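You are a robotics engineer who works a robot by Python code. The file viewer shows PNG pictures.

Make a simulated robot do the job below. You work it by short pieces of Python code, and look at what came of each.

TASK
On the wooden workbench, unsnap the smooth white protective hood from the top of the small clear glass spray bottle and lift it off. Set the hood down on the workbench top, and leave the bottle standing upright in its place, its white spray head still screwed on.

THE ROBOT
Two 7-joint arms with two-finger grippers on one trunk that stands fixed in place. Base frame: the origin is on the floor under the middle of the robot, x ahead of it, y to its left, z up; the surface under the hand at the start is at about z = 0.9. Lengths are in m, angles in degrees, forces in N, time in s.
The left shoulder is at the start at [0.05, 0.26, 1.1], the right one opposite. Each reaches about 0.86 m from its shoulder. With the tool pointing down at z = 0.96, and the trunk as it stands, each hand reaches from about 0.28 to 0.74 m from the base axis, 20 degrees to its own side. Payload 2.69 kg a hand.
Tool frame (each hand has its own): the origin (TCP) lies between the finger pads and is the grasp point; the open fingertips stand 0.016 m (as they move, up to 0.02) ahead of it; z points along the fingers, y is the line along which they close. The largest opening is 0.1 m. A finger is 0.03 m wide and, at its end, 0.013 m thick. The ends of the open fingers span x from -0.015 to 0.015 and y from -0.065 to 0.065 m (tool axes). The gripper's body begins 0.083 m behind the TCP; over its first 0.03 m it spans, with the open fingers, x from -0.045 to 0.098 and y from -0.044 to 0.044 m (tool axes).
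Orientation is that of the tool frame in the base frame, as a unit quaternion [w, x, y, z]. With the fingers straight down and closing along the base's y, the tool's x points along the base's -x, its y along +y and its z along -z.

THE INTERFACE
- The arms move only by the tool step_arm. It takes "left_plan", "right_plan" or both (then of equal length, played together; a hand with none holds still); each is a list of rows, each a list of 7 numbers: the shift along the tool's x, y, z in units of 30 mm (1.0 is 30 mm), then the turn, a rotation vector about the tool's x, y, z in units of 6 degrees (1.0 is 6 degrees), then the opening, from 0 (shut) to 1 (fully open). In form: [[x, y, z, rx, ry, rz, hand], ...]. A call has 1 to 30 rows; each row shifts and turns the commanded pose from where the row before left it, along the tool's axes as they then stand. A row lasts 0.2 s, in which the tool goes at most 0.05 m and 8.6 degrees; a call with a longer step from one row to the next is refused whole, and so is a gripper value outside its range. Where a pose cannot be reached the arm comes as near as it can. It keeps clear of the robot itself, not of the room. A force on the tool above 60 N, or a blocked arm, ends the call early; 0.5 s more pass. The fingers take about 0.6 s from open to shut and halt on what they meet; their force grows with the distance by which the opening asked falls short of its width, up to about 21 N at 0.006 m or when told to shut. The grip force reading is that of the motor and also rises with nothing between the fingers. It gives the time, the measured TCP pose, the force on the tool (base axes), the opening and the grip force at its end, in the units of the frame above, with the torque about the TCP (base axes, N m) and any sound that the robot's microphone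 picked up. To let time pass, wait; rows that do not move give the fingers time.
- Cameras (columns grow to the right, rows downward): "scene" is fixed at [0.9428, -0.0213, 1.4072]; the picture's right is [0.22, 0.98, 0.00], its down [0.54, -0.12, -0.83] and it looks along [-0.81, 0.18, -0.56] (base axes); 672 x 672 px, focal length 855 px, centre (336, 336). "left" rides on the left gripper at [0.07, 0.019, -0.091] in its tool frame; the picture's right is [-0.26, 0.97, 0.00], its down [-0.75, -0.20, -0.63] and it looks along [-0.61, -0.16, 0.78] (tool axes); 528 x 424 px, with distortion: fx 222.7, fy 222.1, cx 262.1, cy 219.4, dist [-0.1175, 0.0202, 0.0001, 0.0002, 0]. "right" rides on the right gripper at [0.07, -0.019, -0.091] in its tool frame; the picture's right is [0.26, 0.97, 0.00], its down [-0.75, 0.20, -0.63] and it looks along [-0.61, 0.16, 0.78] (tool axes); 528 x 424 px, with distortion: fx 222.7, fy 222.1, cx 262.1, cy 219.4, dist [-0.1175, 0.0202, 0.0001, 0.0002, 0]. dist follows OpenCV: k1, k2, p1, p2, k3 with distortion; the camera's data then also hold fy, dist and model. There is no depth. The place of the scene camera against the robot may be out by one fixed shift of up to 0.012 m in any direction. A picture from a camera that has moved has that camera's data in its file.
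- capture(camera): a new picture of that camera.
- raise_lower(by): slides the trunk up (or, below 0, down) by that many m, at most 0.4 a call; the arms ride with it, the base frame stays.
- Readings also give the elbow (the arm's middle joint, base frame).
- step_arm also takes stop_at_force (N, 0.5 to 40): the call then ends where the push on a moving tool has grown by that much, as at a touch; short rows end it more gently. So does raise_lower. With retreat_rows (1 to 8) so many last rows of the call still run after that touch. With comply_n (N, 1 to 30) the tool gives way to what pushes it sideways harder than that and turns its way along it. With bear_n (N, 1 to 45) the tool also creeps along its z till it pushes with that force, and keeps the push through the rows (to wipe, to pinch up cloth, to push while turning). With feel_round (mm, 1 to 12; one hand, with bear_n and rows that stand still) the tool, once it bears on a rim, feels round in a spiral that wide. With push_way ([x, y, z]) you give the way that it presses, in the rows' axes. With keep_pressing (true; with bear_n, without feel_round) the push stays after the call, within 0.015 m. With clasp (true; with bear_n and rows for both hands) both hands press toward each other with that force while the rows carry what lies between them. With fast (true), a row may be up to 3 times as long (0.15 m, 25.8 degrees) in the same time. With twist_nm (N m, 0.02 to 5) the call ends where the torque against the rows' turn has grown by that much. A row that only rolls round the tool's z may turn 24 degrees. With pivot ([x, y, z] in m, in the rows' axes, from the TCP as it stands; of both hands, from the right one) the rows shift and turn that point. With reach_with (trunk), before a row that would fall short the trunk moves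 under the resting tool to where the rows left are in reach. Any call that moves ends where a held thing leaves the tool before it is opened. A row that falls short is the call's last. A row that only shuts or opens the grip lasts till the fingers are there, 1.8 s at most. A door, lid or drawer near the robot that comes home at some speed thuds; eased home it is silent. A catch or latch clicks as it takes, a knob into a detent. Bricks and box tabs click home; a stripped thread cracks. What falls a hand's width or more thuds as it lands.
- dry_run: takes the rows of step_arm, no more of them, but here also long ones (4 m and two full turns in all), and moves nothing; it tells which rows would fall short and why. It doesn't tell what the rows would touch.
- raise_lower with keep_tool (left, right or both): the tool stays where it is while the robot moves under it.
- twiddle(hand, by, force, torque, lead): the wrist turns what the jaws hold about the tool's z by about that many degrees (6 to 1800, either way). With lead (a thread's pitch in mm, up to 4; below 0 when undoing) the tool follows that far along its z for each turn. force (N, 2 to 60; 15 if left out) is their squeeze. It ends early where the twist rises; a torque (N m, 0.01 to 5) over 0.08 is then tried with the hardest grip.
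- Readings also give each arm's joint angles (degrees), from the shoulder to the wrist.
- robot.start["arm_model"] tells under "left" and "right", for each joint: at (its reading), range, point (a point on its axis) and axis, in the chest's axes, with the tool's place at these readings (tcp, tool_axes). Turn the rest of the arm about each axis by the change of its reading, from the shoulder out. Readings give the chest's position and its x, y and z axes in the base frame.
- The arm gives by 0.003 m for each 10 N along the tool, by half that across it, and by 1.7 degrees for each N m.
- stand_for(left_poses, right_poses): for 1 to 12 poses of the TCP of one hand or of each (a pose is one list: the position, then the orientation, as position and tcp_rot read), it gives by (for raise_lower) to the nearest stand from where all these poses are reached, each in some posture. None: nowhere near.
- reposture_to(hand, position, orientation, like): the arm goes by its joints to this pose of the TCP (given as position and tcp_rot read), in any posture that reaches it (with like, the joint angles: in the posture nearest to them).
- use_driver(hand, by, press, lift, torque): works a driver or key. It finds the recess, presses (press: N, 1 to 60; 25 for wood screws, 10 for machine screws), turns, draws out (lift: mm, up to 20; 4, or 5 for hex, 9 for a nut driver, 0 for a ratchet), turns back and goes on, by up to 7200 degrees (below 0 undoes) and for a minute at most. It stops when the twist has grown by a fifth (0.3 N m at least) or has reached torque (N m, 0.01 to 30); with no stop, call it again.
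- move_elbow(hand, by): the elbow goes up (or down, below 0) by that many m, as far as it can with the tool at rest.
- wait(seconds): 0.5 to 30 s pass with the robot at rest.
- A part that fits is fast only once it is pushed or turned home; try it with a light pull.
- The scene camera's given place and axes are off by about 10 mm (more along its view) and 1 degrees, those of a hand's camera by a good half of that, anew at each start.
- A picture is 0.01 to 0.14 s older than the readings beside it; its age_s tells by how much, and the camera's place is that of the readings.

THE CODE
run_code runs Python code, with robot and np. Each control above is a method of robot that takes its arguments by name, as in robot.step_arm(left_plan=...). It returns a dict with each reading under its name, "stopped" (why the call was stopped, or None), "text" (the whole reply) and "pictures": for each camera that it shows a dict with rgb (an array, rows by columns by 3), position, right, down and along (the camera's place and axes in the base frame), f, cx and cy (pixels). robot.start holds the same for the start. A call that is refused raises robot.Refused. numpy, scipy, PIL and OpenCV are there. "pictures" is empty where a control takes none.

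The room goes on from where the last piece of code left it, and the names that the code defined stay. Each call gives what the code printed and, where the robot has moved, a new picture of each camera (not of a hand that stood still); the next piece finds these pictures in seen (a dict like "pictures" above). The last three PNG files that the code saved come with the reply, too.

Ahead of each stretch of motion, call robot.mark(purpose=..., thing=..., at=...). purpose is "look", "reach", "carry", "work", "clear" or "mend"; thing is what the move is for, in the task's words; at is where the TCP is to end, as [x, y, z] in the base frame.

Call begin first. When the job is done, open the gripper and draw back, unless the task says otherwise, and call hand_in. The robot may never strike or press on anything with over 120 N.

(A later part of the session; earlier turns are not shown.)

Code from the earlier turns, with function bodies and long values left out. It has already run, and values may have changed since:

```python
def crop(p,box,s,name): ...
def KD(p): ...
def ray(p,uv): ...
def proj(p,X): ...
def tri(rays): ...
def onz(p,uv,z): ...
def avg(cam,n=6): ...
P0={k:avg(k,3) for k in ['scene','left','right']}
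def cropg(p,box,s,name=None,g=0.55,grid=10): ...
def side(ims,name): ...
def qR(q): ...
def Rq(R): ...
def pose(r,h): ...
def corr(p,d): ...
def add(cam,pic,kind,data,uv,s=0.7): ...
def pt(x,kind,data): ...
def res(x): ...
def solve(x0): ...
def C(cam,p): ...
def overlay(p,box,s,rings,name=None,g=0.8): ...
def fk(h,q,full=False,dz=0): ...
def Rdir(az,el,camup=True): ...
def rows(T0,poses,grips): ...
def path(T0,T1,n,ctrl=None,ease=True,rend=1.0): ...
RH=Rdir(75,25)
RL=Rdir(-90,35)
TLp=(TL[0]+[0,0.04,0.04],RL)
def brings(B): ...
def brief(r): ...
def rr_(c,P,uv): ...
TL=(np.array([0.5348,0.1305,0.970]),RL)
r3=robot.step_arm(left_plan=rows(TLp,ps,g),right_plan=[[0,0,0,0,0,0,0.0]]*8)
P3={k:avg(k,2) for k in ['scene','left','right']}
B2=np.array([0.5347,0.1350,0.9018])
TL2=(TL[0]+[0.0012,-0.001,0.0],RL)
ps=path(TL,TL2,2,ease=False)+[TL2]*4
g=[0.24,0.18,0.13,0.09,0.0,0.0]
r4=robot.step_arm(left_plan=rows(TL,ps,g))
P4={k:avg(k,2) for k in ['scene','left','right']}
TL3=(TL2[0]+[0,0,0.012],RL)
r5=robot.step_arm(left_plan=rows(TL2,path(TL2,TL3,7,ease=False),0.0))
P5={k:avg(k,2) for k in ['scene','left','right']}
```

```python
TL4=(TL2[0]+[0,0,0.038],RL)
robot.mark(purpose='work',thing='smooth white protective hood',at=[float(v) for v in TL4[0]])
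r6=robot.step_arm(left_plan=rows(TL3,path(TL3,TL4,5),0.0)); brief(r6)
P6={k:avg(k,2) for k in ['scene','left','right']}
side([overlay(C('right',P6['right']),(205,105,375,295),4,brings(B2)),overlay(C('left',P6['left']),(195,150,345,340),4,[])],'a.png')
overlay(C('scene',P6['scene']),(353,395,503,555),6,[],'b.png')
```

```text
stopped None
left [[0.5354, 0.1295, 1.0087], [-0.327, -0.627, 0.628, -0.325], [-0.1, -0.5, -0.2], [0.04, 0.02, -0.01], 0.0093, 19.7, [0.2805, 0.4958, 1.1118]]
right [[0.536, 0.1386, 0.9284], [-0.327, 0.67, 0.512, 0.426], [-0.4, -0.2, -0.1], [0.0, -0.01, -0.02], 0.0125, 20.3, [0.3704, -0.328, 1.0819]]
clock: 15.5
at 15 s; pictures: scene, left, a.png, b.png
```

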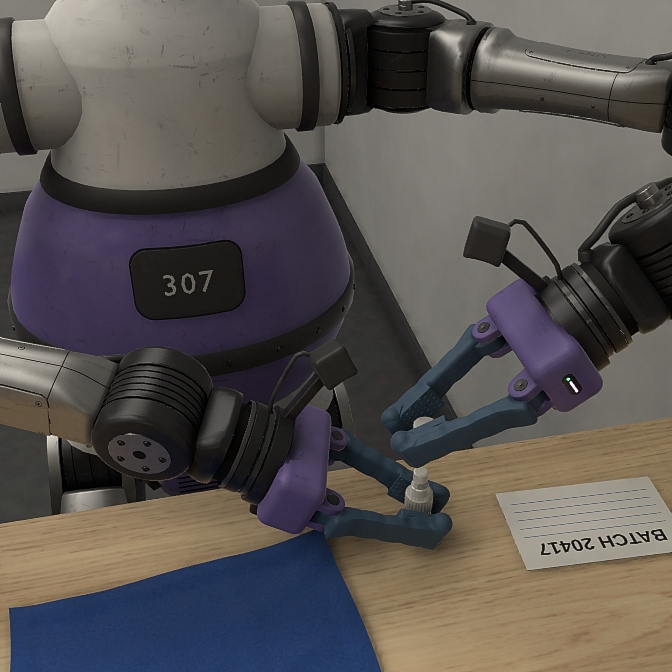

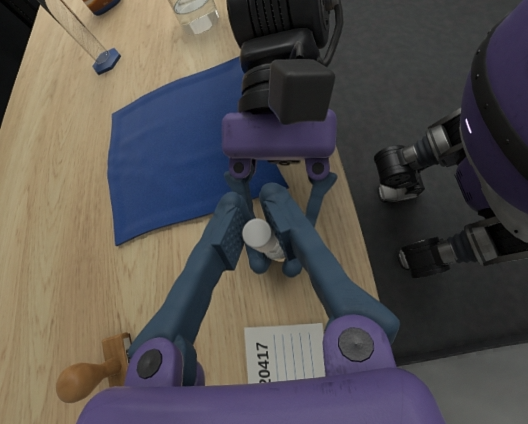

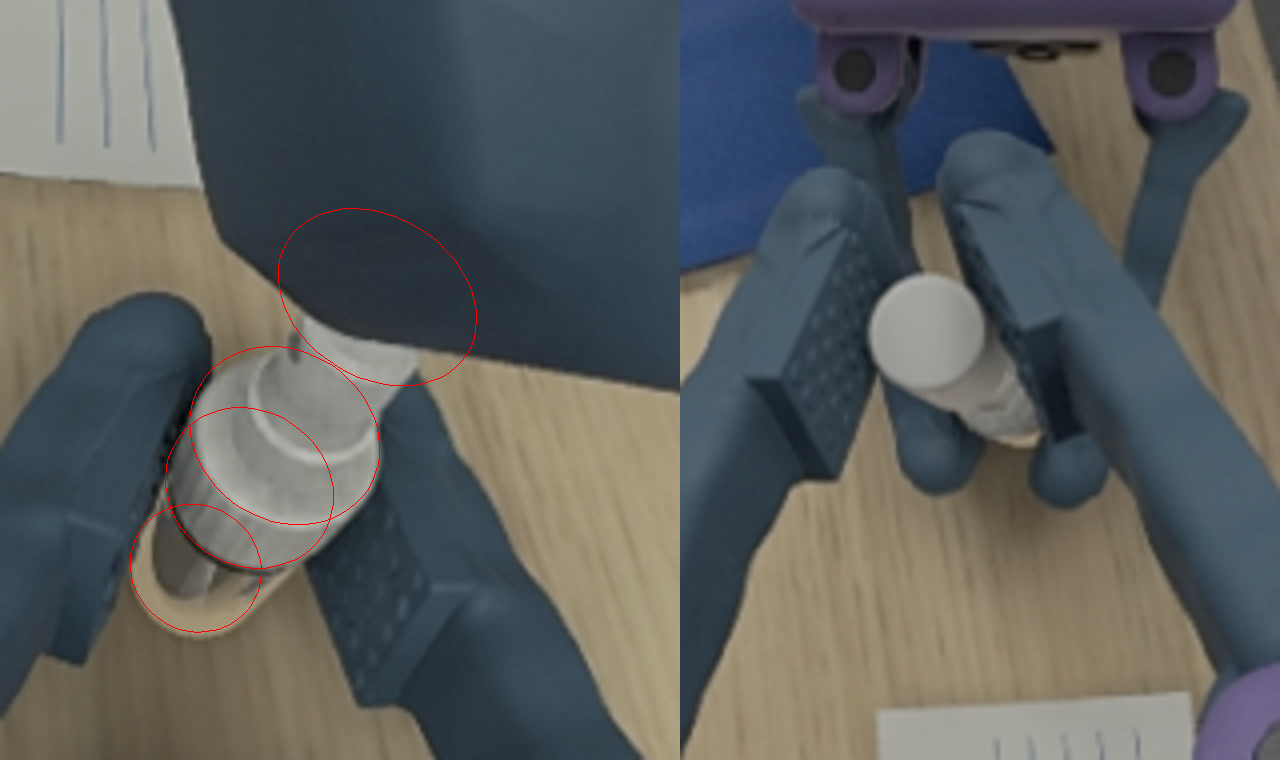

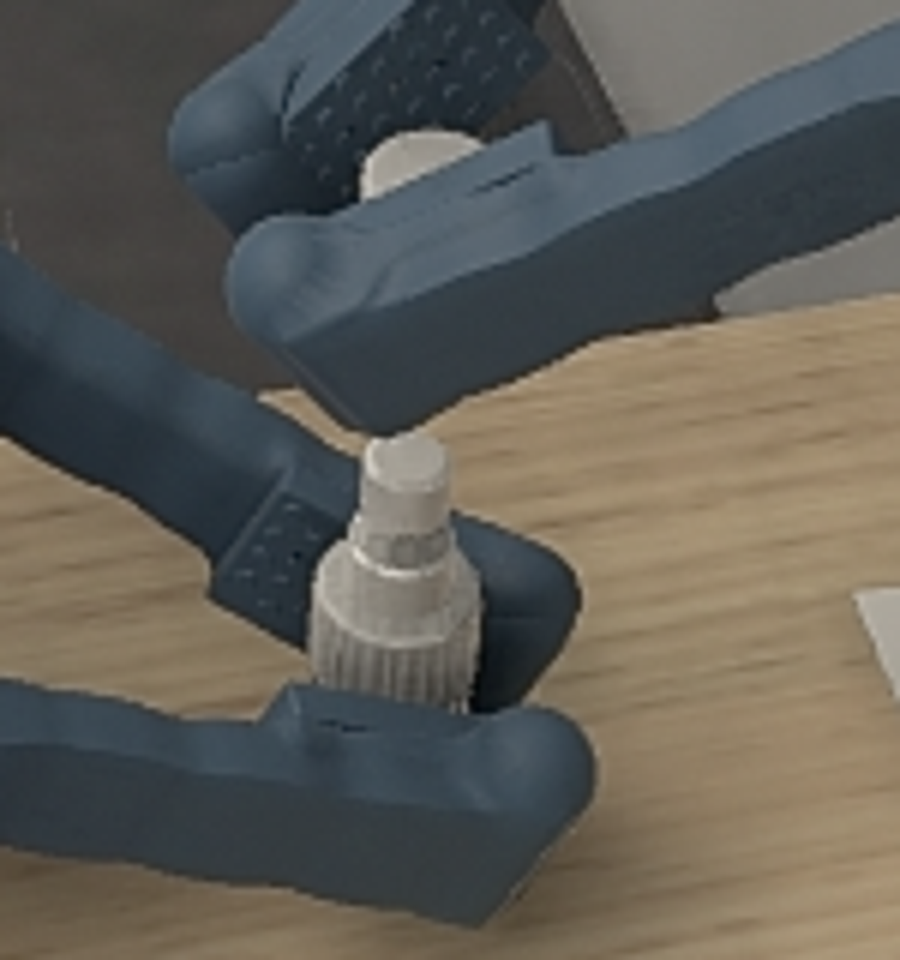

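```python
TL5=(np.array([0.618,0.142,0.931]),RL)
robot.mark(purpose='carry',thing='smooth white protective hood',at=[0.618,0.142,0.9235])
pl=rows(TL4,path(TL4,TL5,10,ctrl=[0.618,0.142,1.018]),0.0)
print(robot.dry_run(left_plan=pl)['text'])
r7=robot.step_arm(left_plan=pl); brief(r7)
P7={k:avg(k,2) for k in ['scene','left','right']}
L7=pose(r7,'left'); hc=L7[0]+[0.0003,0.0055,0]
hr=[(hc+[0,0,0.0025],0.0081),(hc+[0,0,-0.0215],0.0082)]
side([overlay(C('right',P7['right']),(370,170,528,340),4,hr),overlay(C('left',P7['left']),(215,180,315,290),6,hr)],'a.png')
overlay(C('scene',P7['scene']),(363,520,513,660),6,hr,'b.png')
```

```text
every row is in reach
stopped None
left [[0.618, 0.1428, 0.9302], [0.326, 0.629, -0.626, 0.327], [0.1, -0.1, -0.1], [-0.03, 0.01, -0.03], 0.0093, 19.7, [0.3241, 0.44, 1.0735]]
right [[0.536, 0.1387, 0.9284], [-0.327, 0.67, 0.512, 0.426], [0.2, -1.7, -0.7], [0.0, -0.01, -0.02], 0.0125, 20.1, [0.3704, -0.328, 1.0819]]
clock: 17.8
at 18 s; pictures: scene, left, a.png, b.png
```

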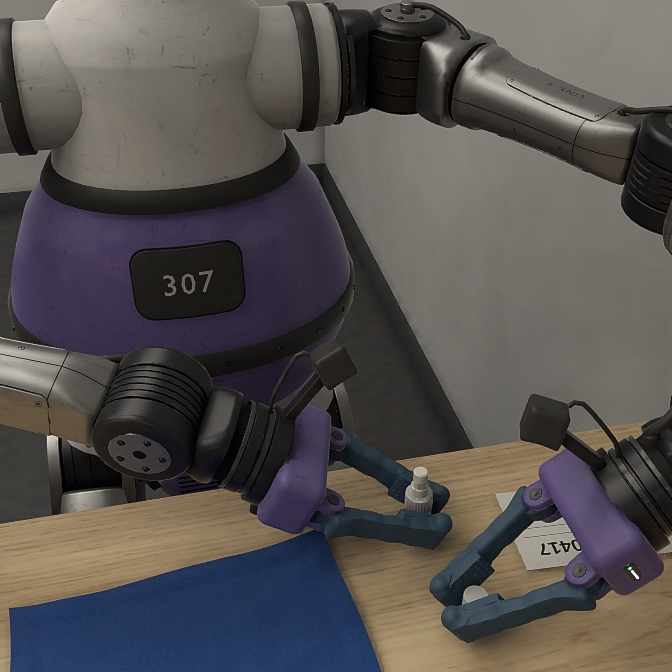

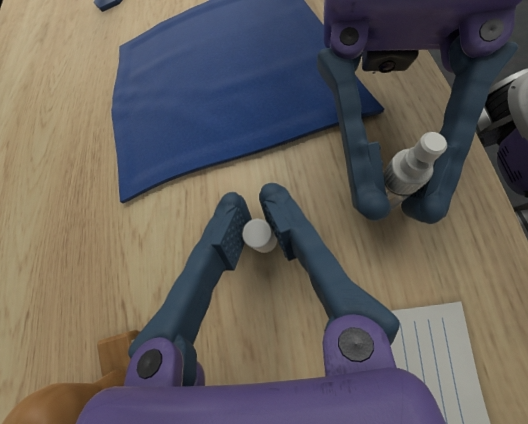

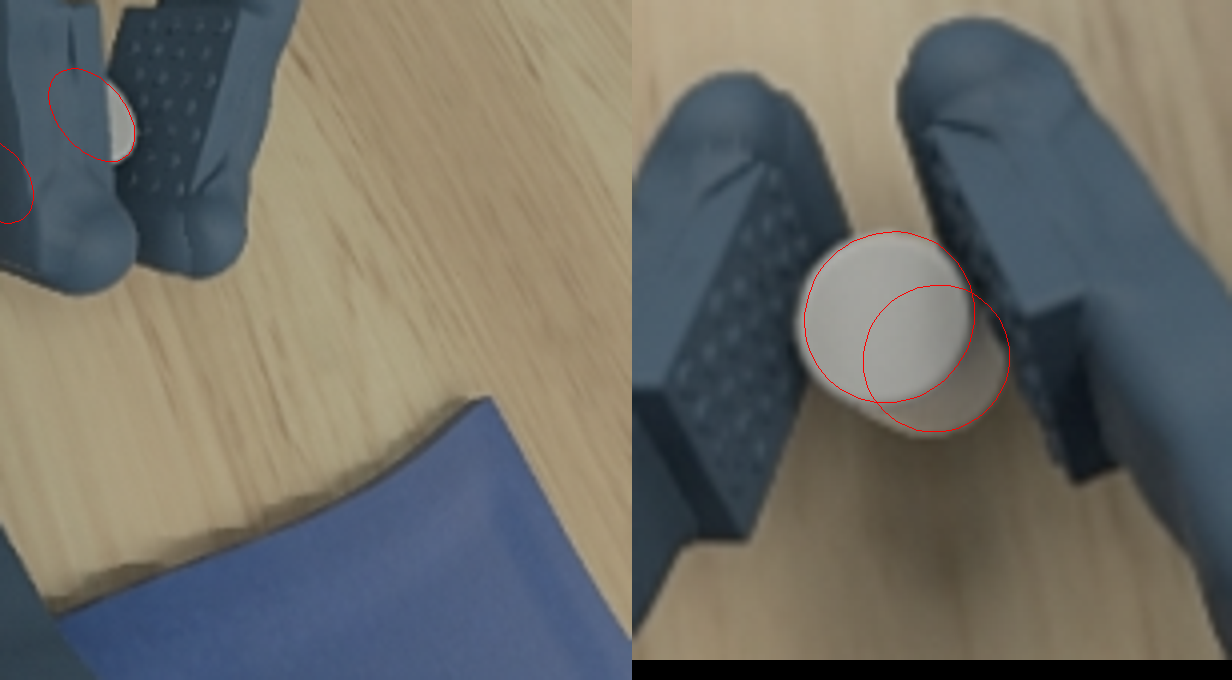

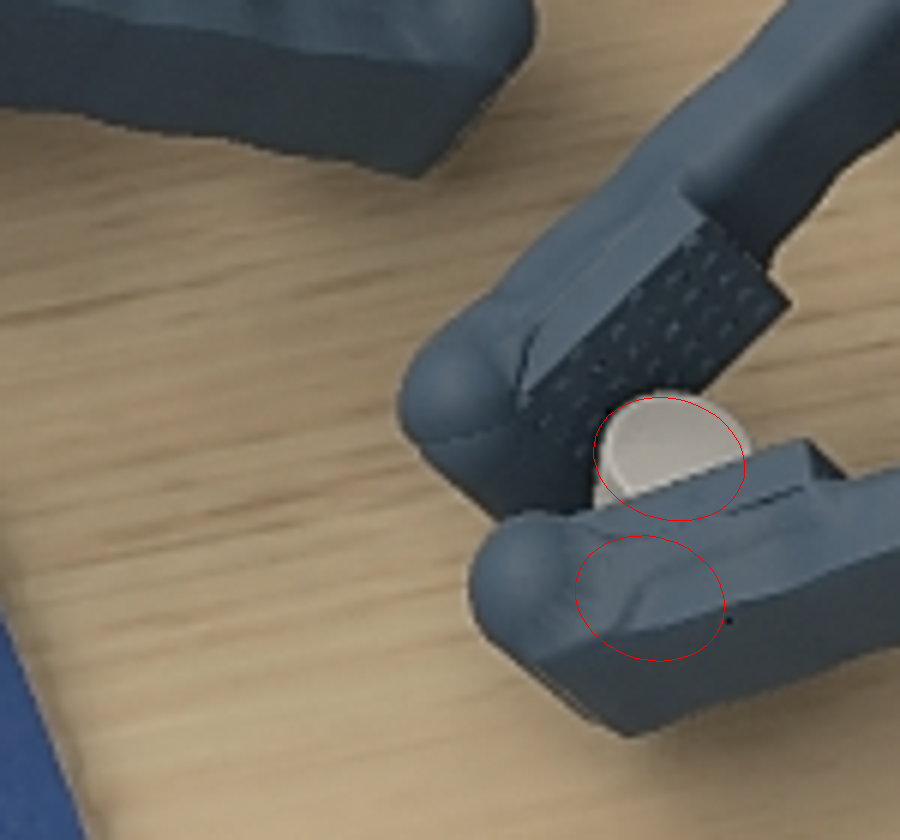

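```python
TL6=(TL5[0]+[0,0,-0.010],RL)
robot.mark(purpose='carry',thing='smooth white protective hood',at=[0.618,0.142,0.9235])
r8=robot.step_arm(left_plan=rows(TL5,path(TL5,TL6,9,ease=False),0.0),stop_at_force=2.0); brief(r8)
P8={k:avg(k,2) for k in ['scene','left']}
L8=pose(r8,'left'); hc=L8[0]+[0.0003,0.0055,0]
hr=[(hc+[0,0,0.0025],0.0081),(hc+[0,0,-0.0215],0.0082)]
overlay(C('left',P8['left']),(215,180,315,290),6,hr,'a.png')
```

```text
stopped None
left [[0.6186, 0.1438, 0.9229], [0.326, 0.628, -0.627, 0.326], [-0.5, 0.0, -0.6], [-0.02, -0.01, 0.01], 0.0093, 19.5, [0.3258, 0.439, 1.0658]]
right [[0.5359, 0.1387, 0.9285], [-0.327, 0.67, 0.512, 0.426], [0.5, 0.0, 0.1], [-0.02, 0.02, -0.01], 0.0125, 20.2, [0.3704, -0.328, 1.0819]]
clock: 20.0
at 20 s; pictures: scene, left, a.png
```

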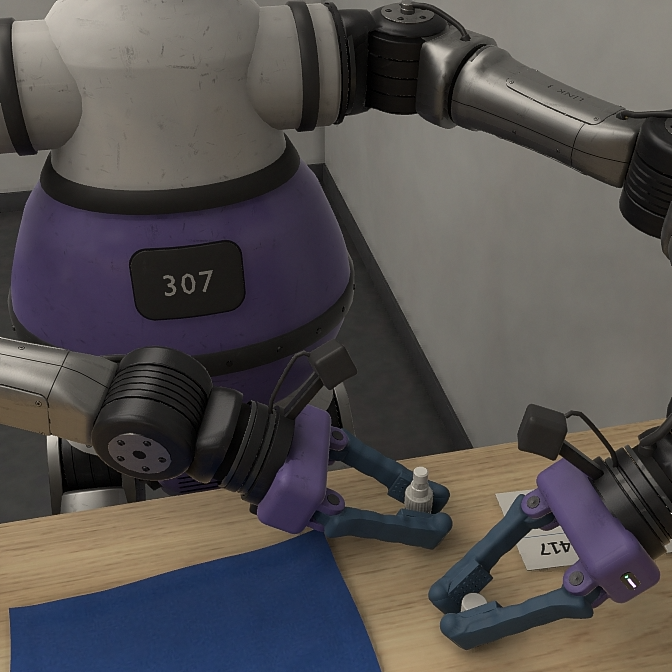

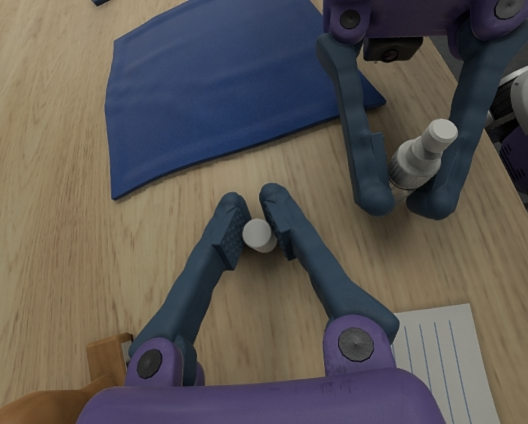

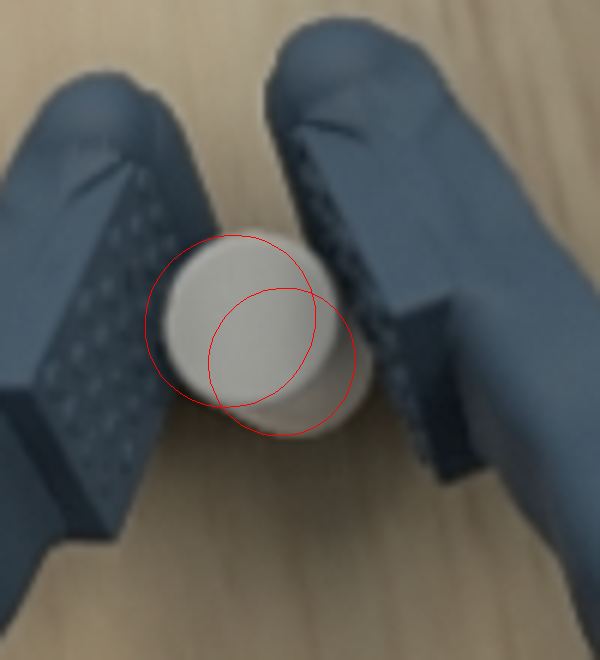

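```python
TL7=(TL6[0]+[0,0,-0.006],RL)
robot.mark(purpose='carry',thing='smooth white protective hood',at=[0.618,0.143,0.921])
r9=robot.step_arm(left_plan=rows(TL6,path(TL6,TL7,7,ease=False),0.0),stop_at_force=2.0); brief(r9)
P9={k:avg(k,2) for k in ['scene','left']}
side([cropg(P8['left'],(215,180,315,290),6),cropg(P9['left'],(215,180,315,290),6)],'a.png')
```

```text
stopped stopped in row 3 (left hand): the force on the tool changed by as much as was asked; the commanded pose now lies on the row's line, as far along as the tool got
left [[0.6185, 0.1438, 0.9228], [0.327, 0.628, -0.627, 0.325], [-0.4, 0.3, 0.2], [0.03, -0.02, 0.02], 0.0093, 19.9, [0.3258, 0.439, 1.0658]]
right [[0.5359, 0.1387, 0.9283], [-0.327, 0.67, 0.512, 0.426], [0.5, -0.4, 0.4], [0.01, 0.0, -0.03], 0.0125, 20.4, [0.3704, -0.328, 1.0819]]
clock: 21.1
stopped in row 3 (left hand): the force on the tool changed by as much as was asked; the commanded pose now lies on the row's line, as far along as the tool got
at 21 s; pictures: scene, a.png
```

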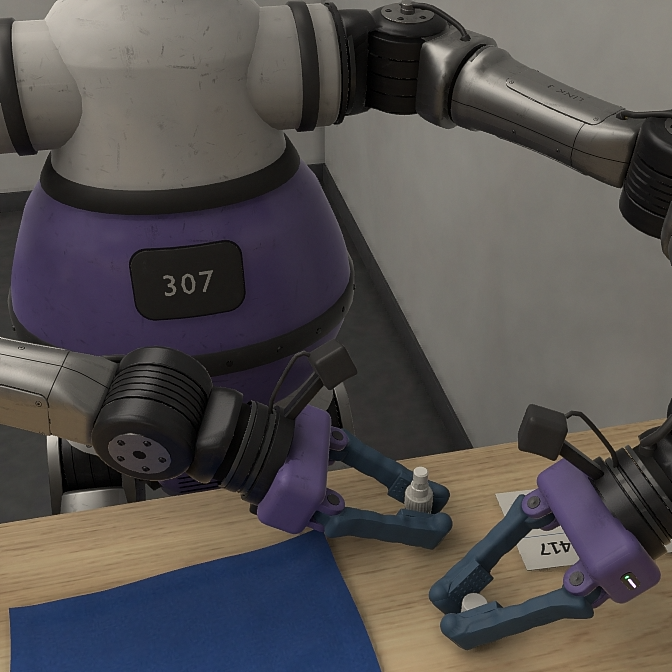

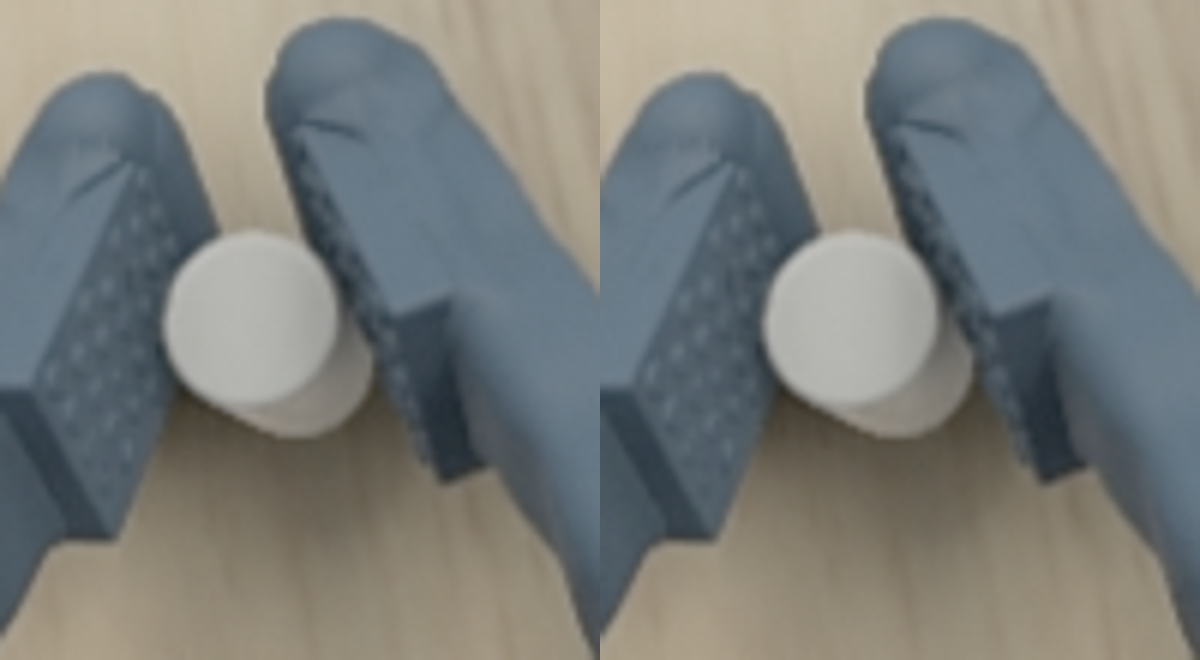

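```python
robot.mark(purpose='clear',thing='smooth white protective hood',at=r9['left_position'])
gl=[0.08,0.13,0.18,0.26,0.35]; gr=[0.10,0.15,0.20,0.28,0.38]
r10=robot.step_arm(left_plan=[[0,0,0,0,0,0,g] for g in gl],right_plan=[[0,0,0,0,0,0,g] for g in gr]); brief(r10)
P10={k:avg(k,2) for k in ['scene','left','right']}
side([overlay(C('right',P10['right']),(185,155,375,295),4,brings(B2)[:3]),cropg(P10['left'],(195,170,335,300),4)],'a.png')
```

```text
stopped None
left [[0.6185, 0.1438, 0.9228], [0.327, 0.628, -0.627, 0.325], [1.3, 0.9, 0.5], [0.0, -0.02, -0.01], 0.0354, 0.0, [0.3258, 0.439, 1.0658]]
right [[0.536, 0.1386, 0.9284], [-0.327, 0.67, 0.512, 0.426], [-0.5, 0.7, 0.5], [0.0, -0.03, 0.0], 0.0374, 0.2, [0.3704, -0.328, 1.0819]]
clock: 23.3
at 23 s; pictures: scene, right, left, a.png
```

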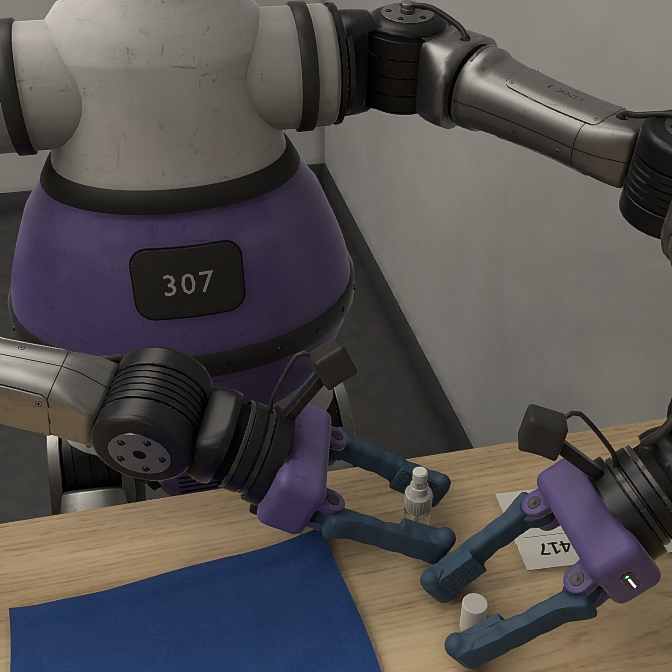

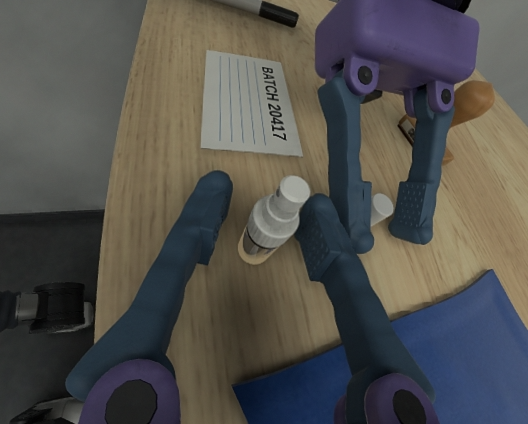

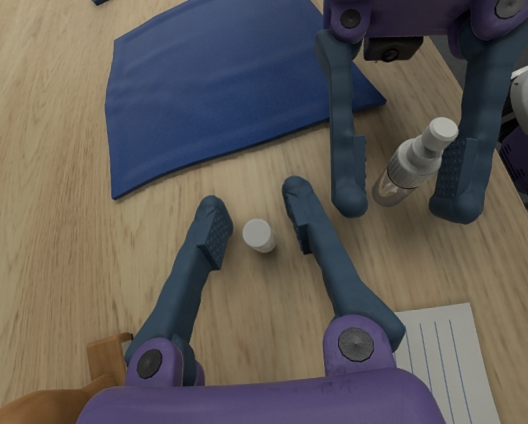

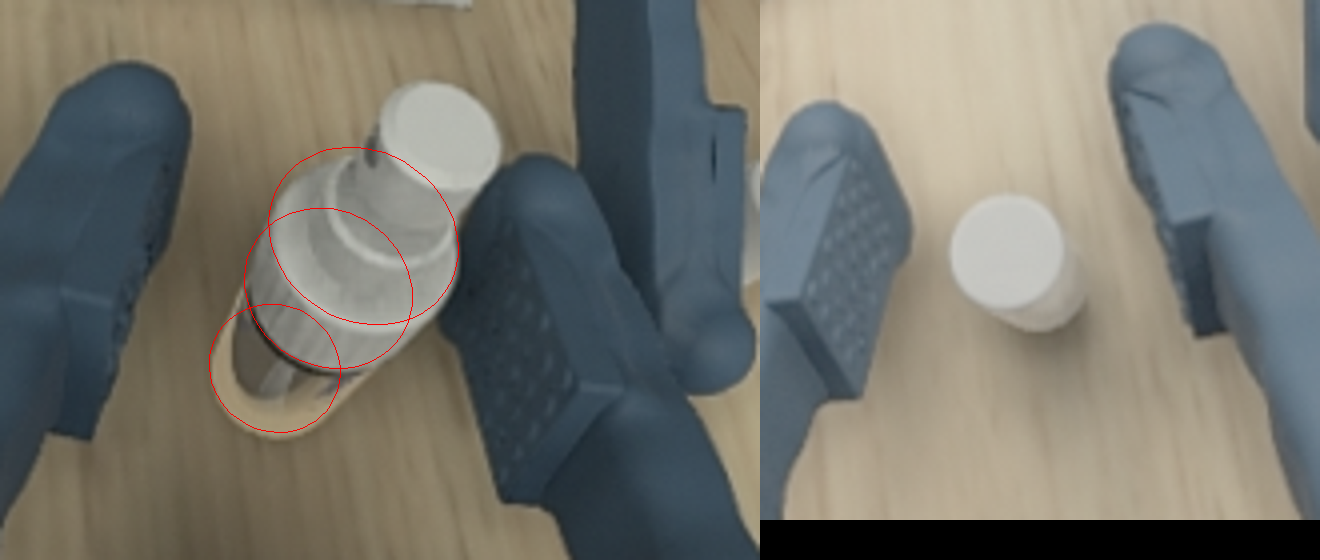

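```python
Ra=(np.array(r10['right_position']),RH); La=(np.array(r10['left_position']),RL)
Rb=(Ra[0]-0.11*RH[:,2]+[0,0,0.07],RH); Lb=(La[0]+[0,0.05,0.125],RL)
n=11
pr=path(Ra,Rb,n,ctrl=Ra[0]-0.07*RH[:,2]); pl=path(La,Lb,n,ctrl=La[0]+[0,0.035,0.05])
gr=np.r_[[0.38]*4,np.linspace(0.5,1,6),1]; gl=np.r_[[0.35]*4,np.linspace(0.5,1,6),1]
a,b=rows(Ra,pr,gr),rows(La,pl,gl)
print(robot.dry_run(right_plan=a,left_plan=b)['text'])
robot.mark(purpose='clear',thing='smooth white protective hood',at=[float(v) for v in Lb[0]])
r11=robot.step_arm(right_plan=a,left_plan=b); brief(r11)
P11={k:avg(k,2) for k in ['scene','left','right']}
side([cropg(P0['scene'],(370,440,520,660),4,g=0.8),cropg(P11['scene'],(370,440,520,660),4,g=0.8)],'a.png')
```

```text
every row is in reach
stopped None
left [[0.6165, 0.1932, 1.0472], [0.324, 0.63, -0.626, 0.327], [-0.9, -0.5, 0.7], [0.0, 0.01, -0.02], 0.0996, 0.0, [0.3119, 0.4581, 1.1197]]
right [[0.5099, 0.0428, 1.0446], [-0.328, 0.671, 0.511, 0.425], [-0.2, 0.2, -0.1], [-0.01, 0.01, 0.01], 0.0996, 0.0, [0.3332, -0.431, 1.1321]]
clock: 25.9
at 26 s; pictures: scene, right, left, a.png
```

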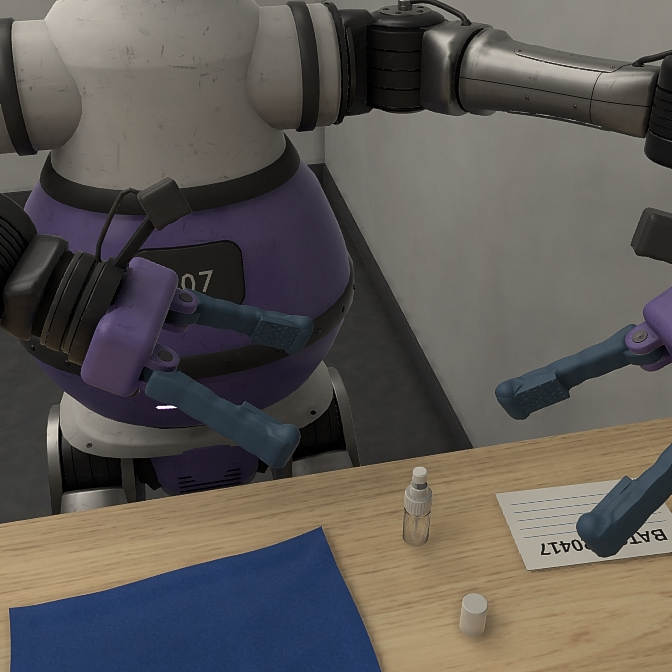

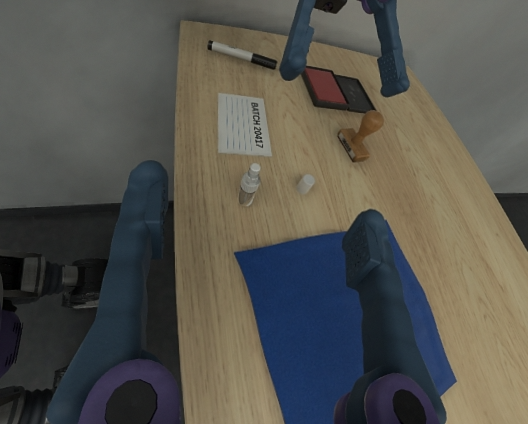

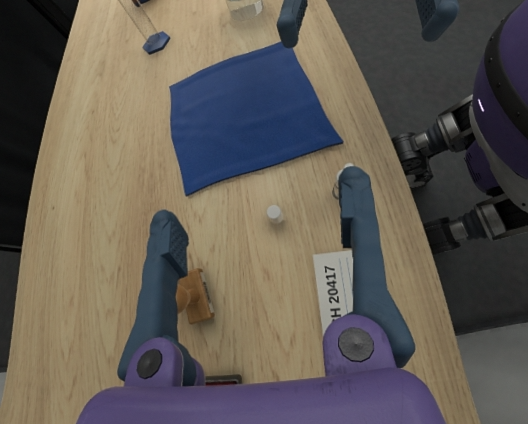

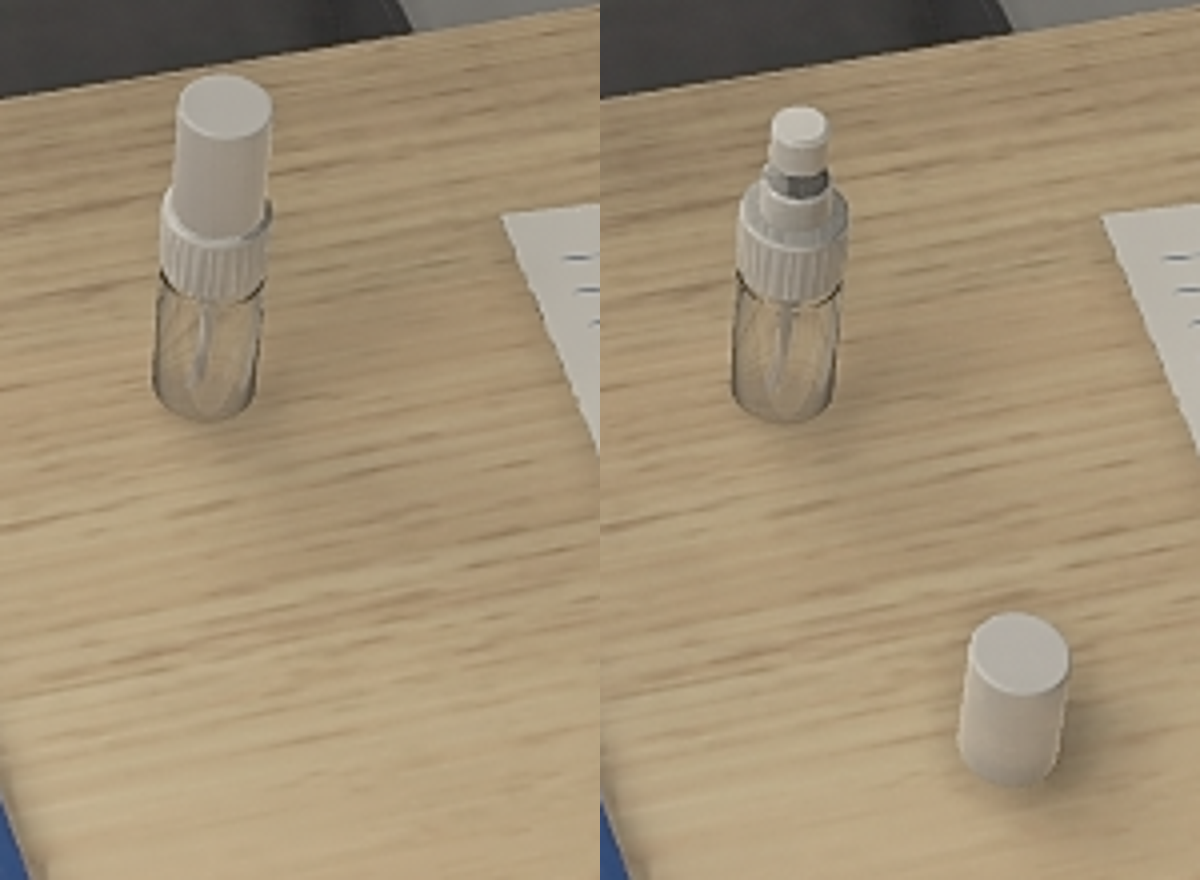

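Request:
hand_in()

```text
Handed in.
```

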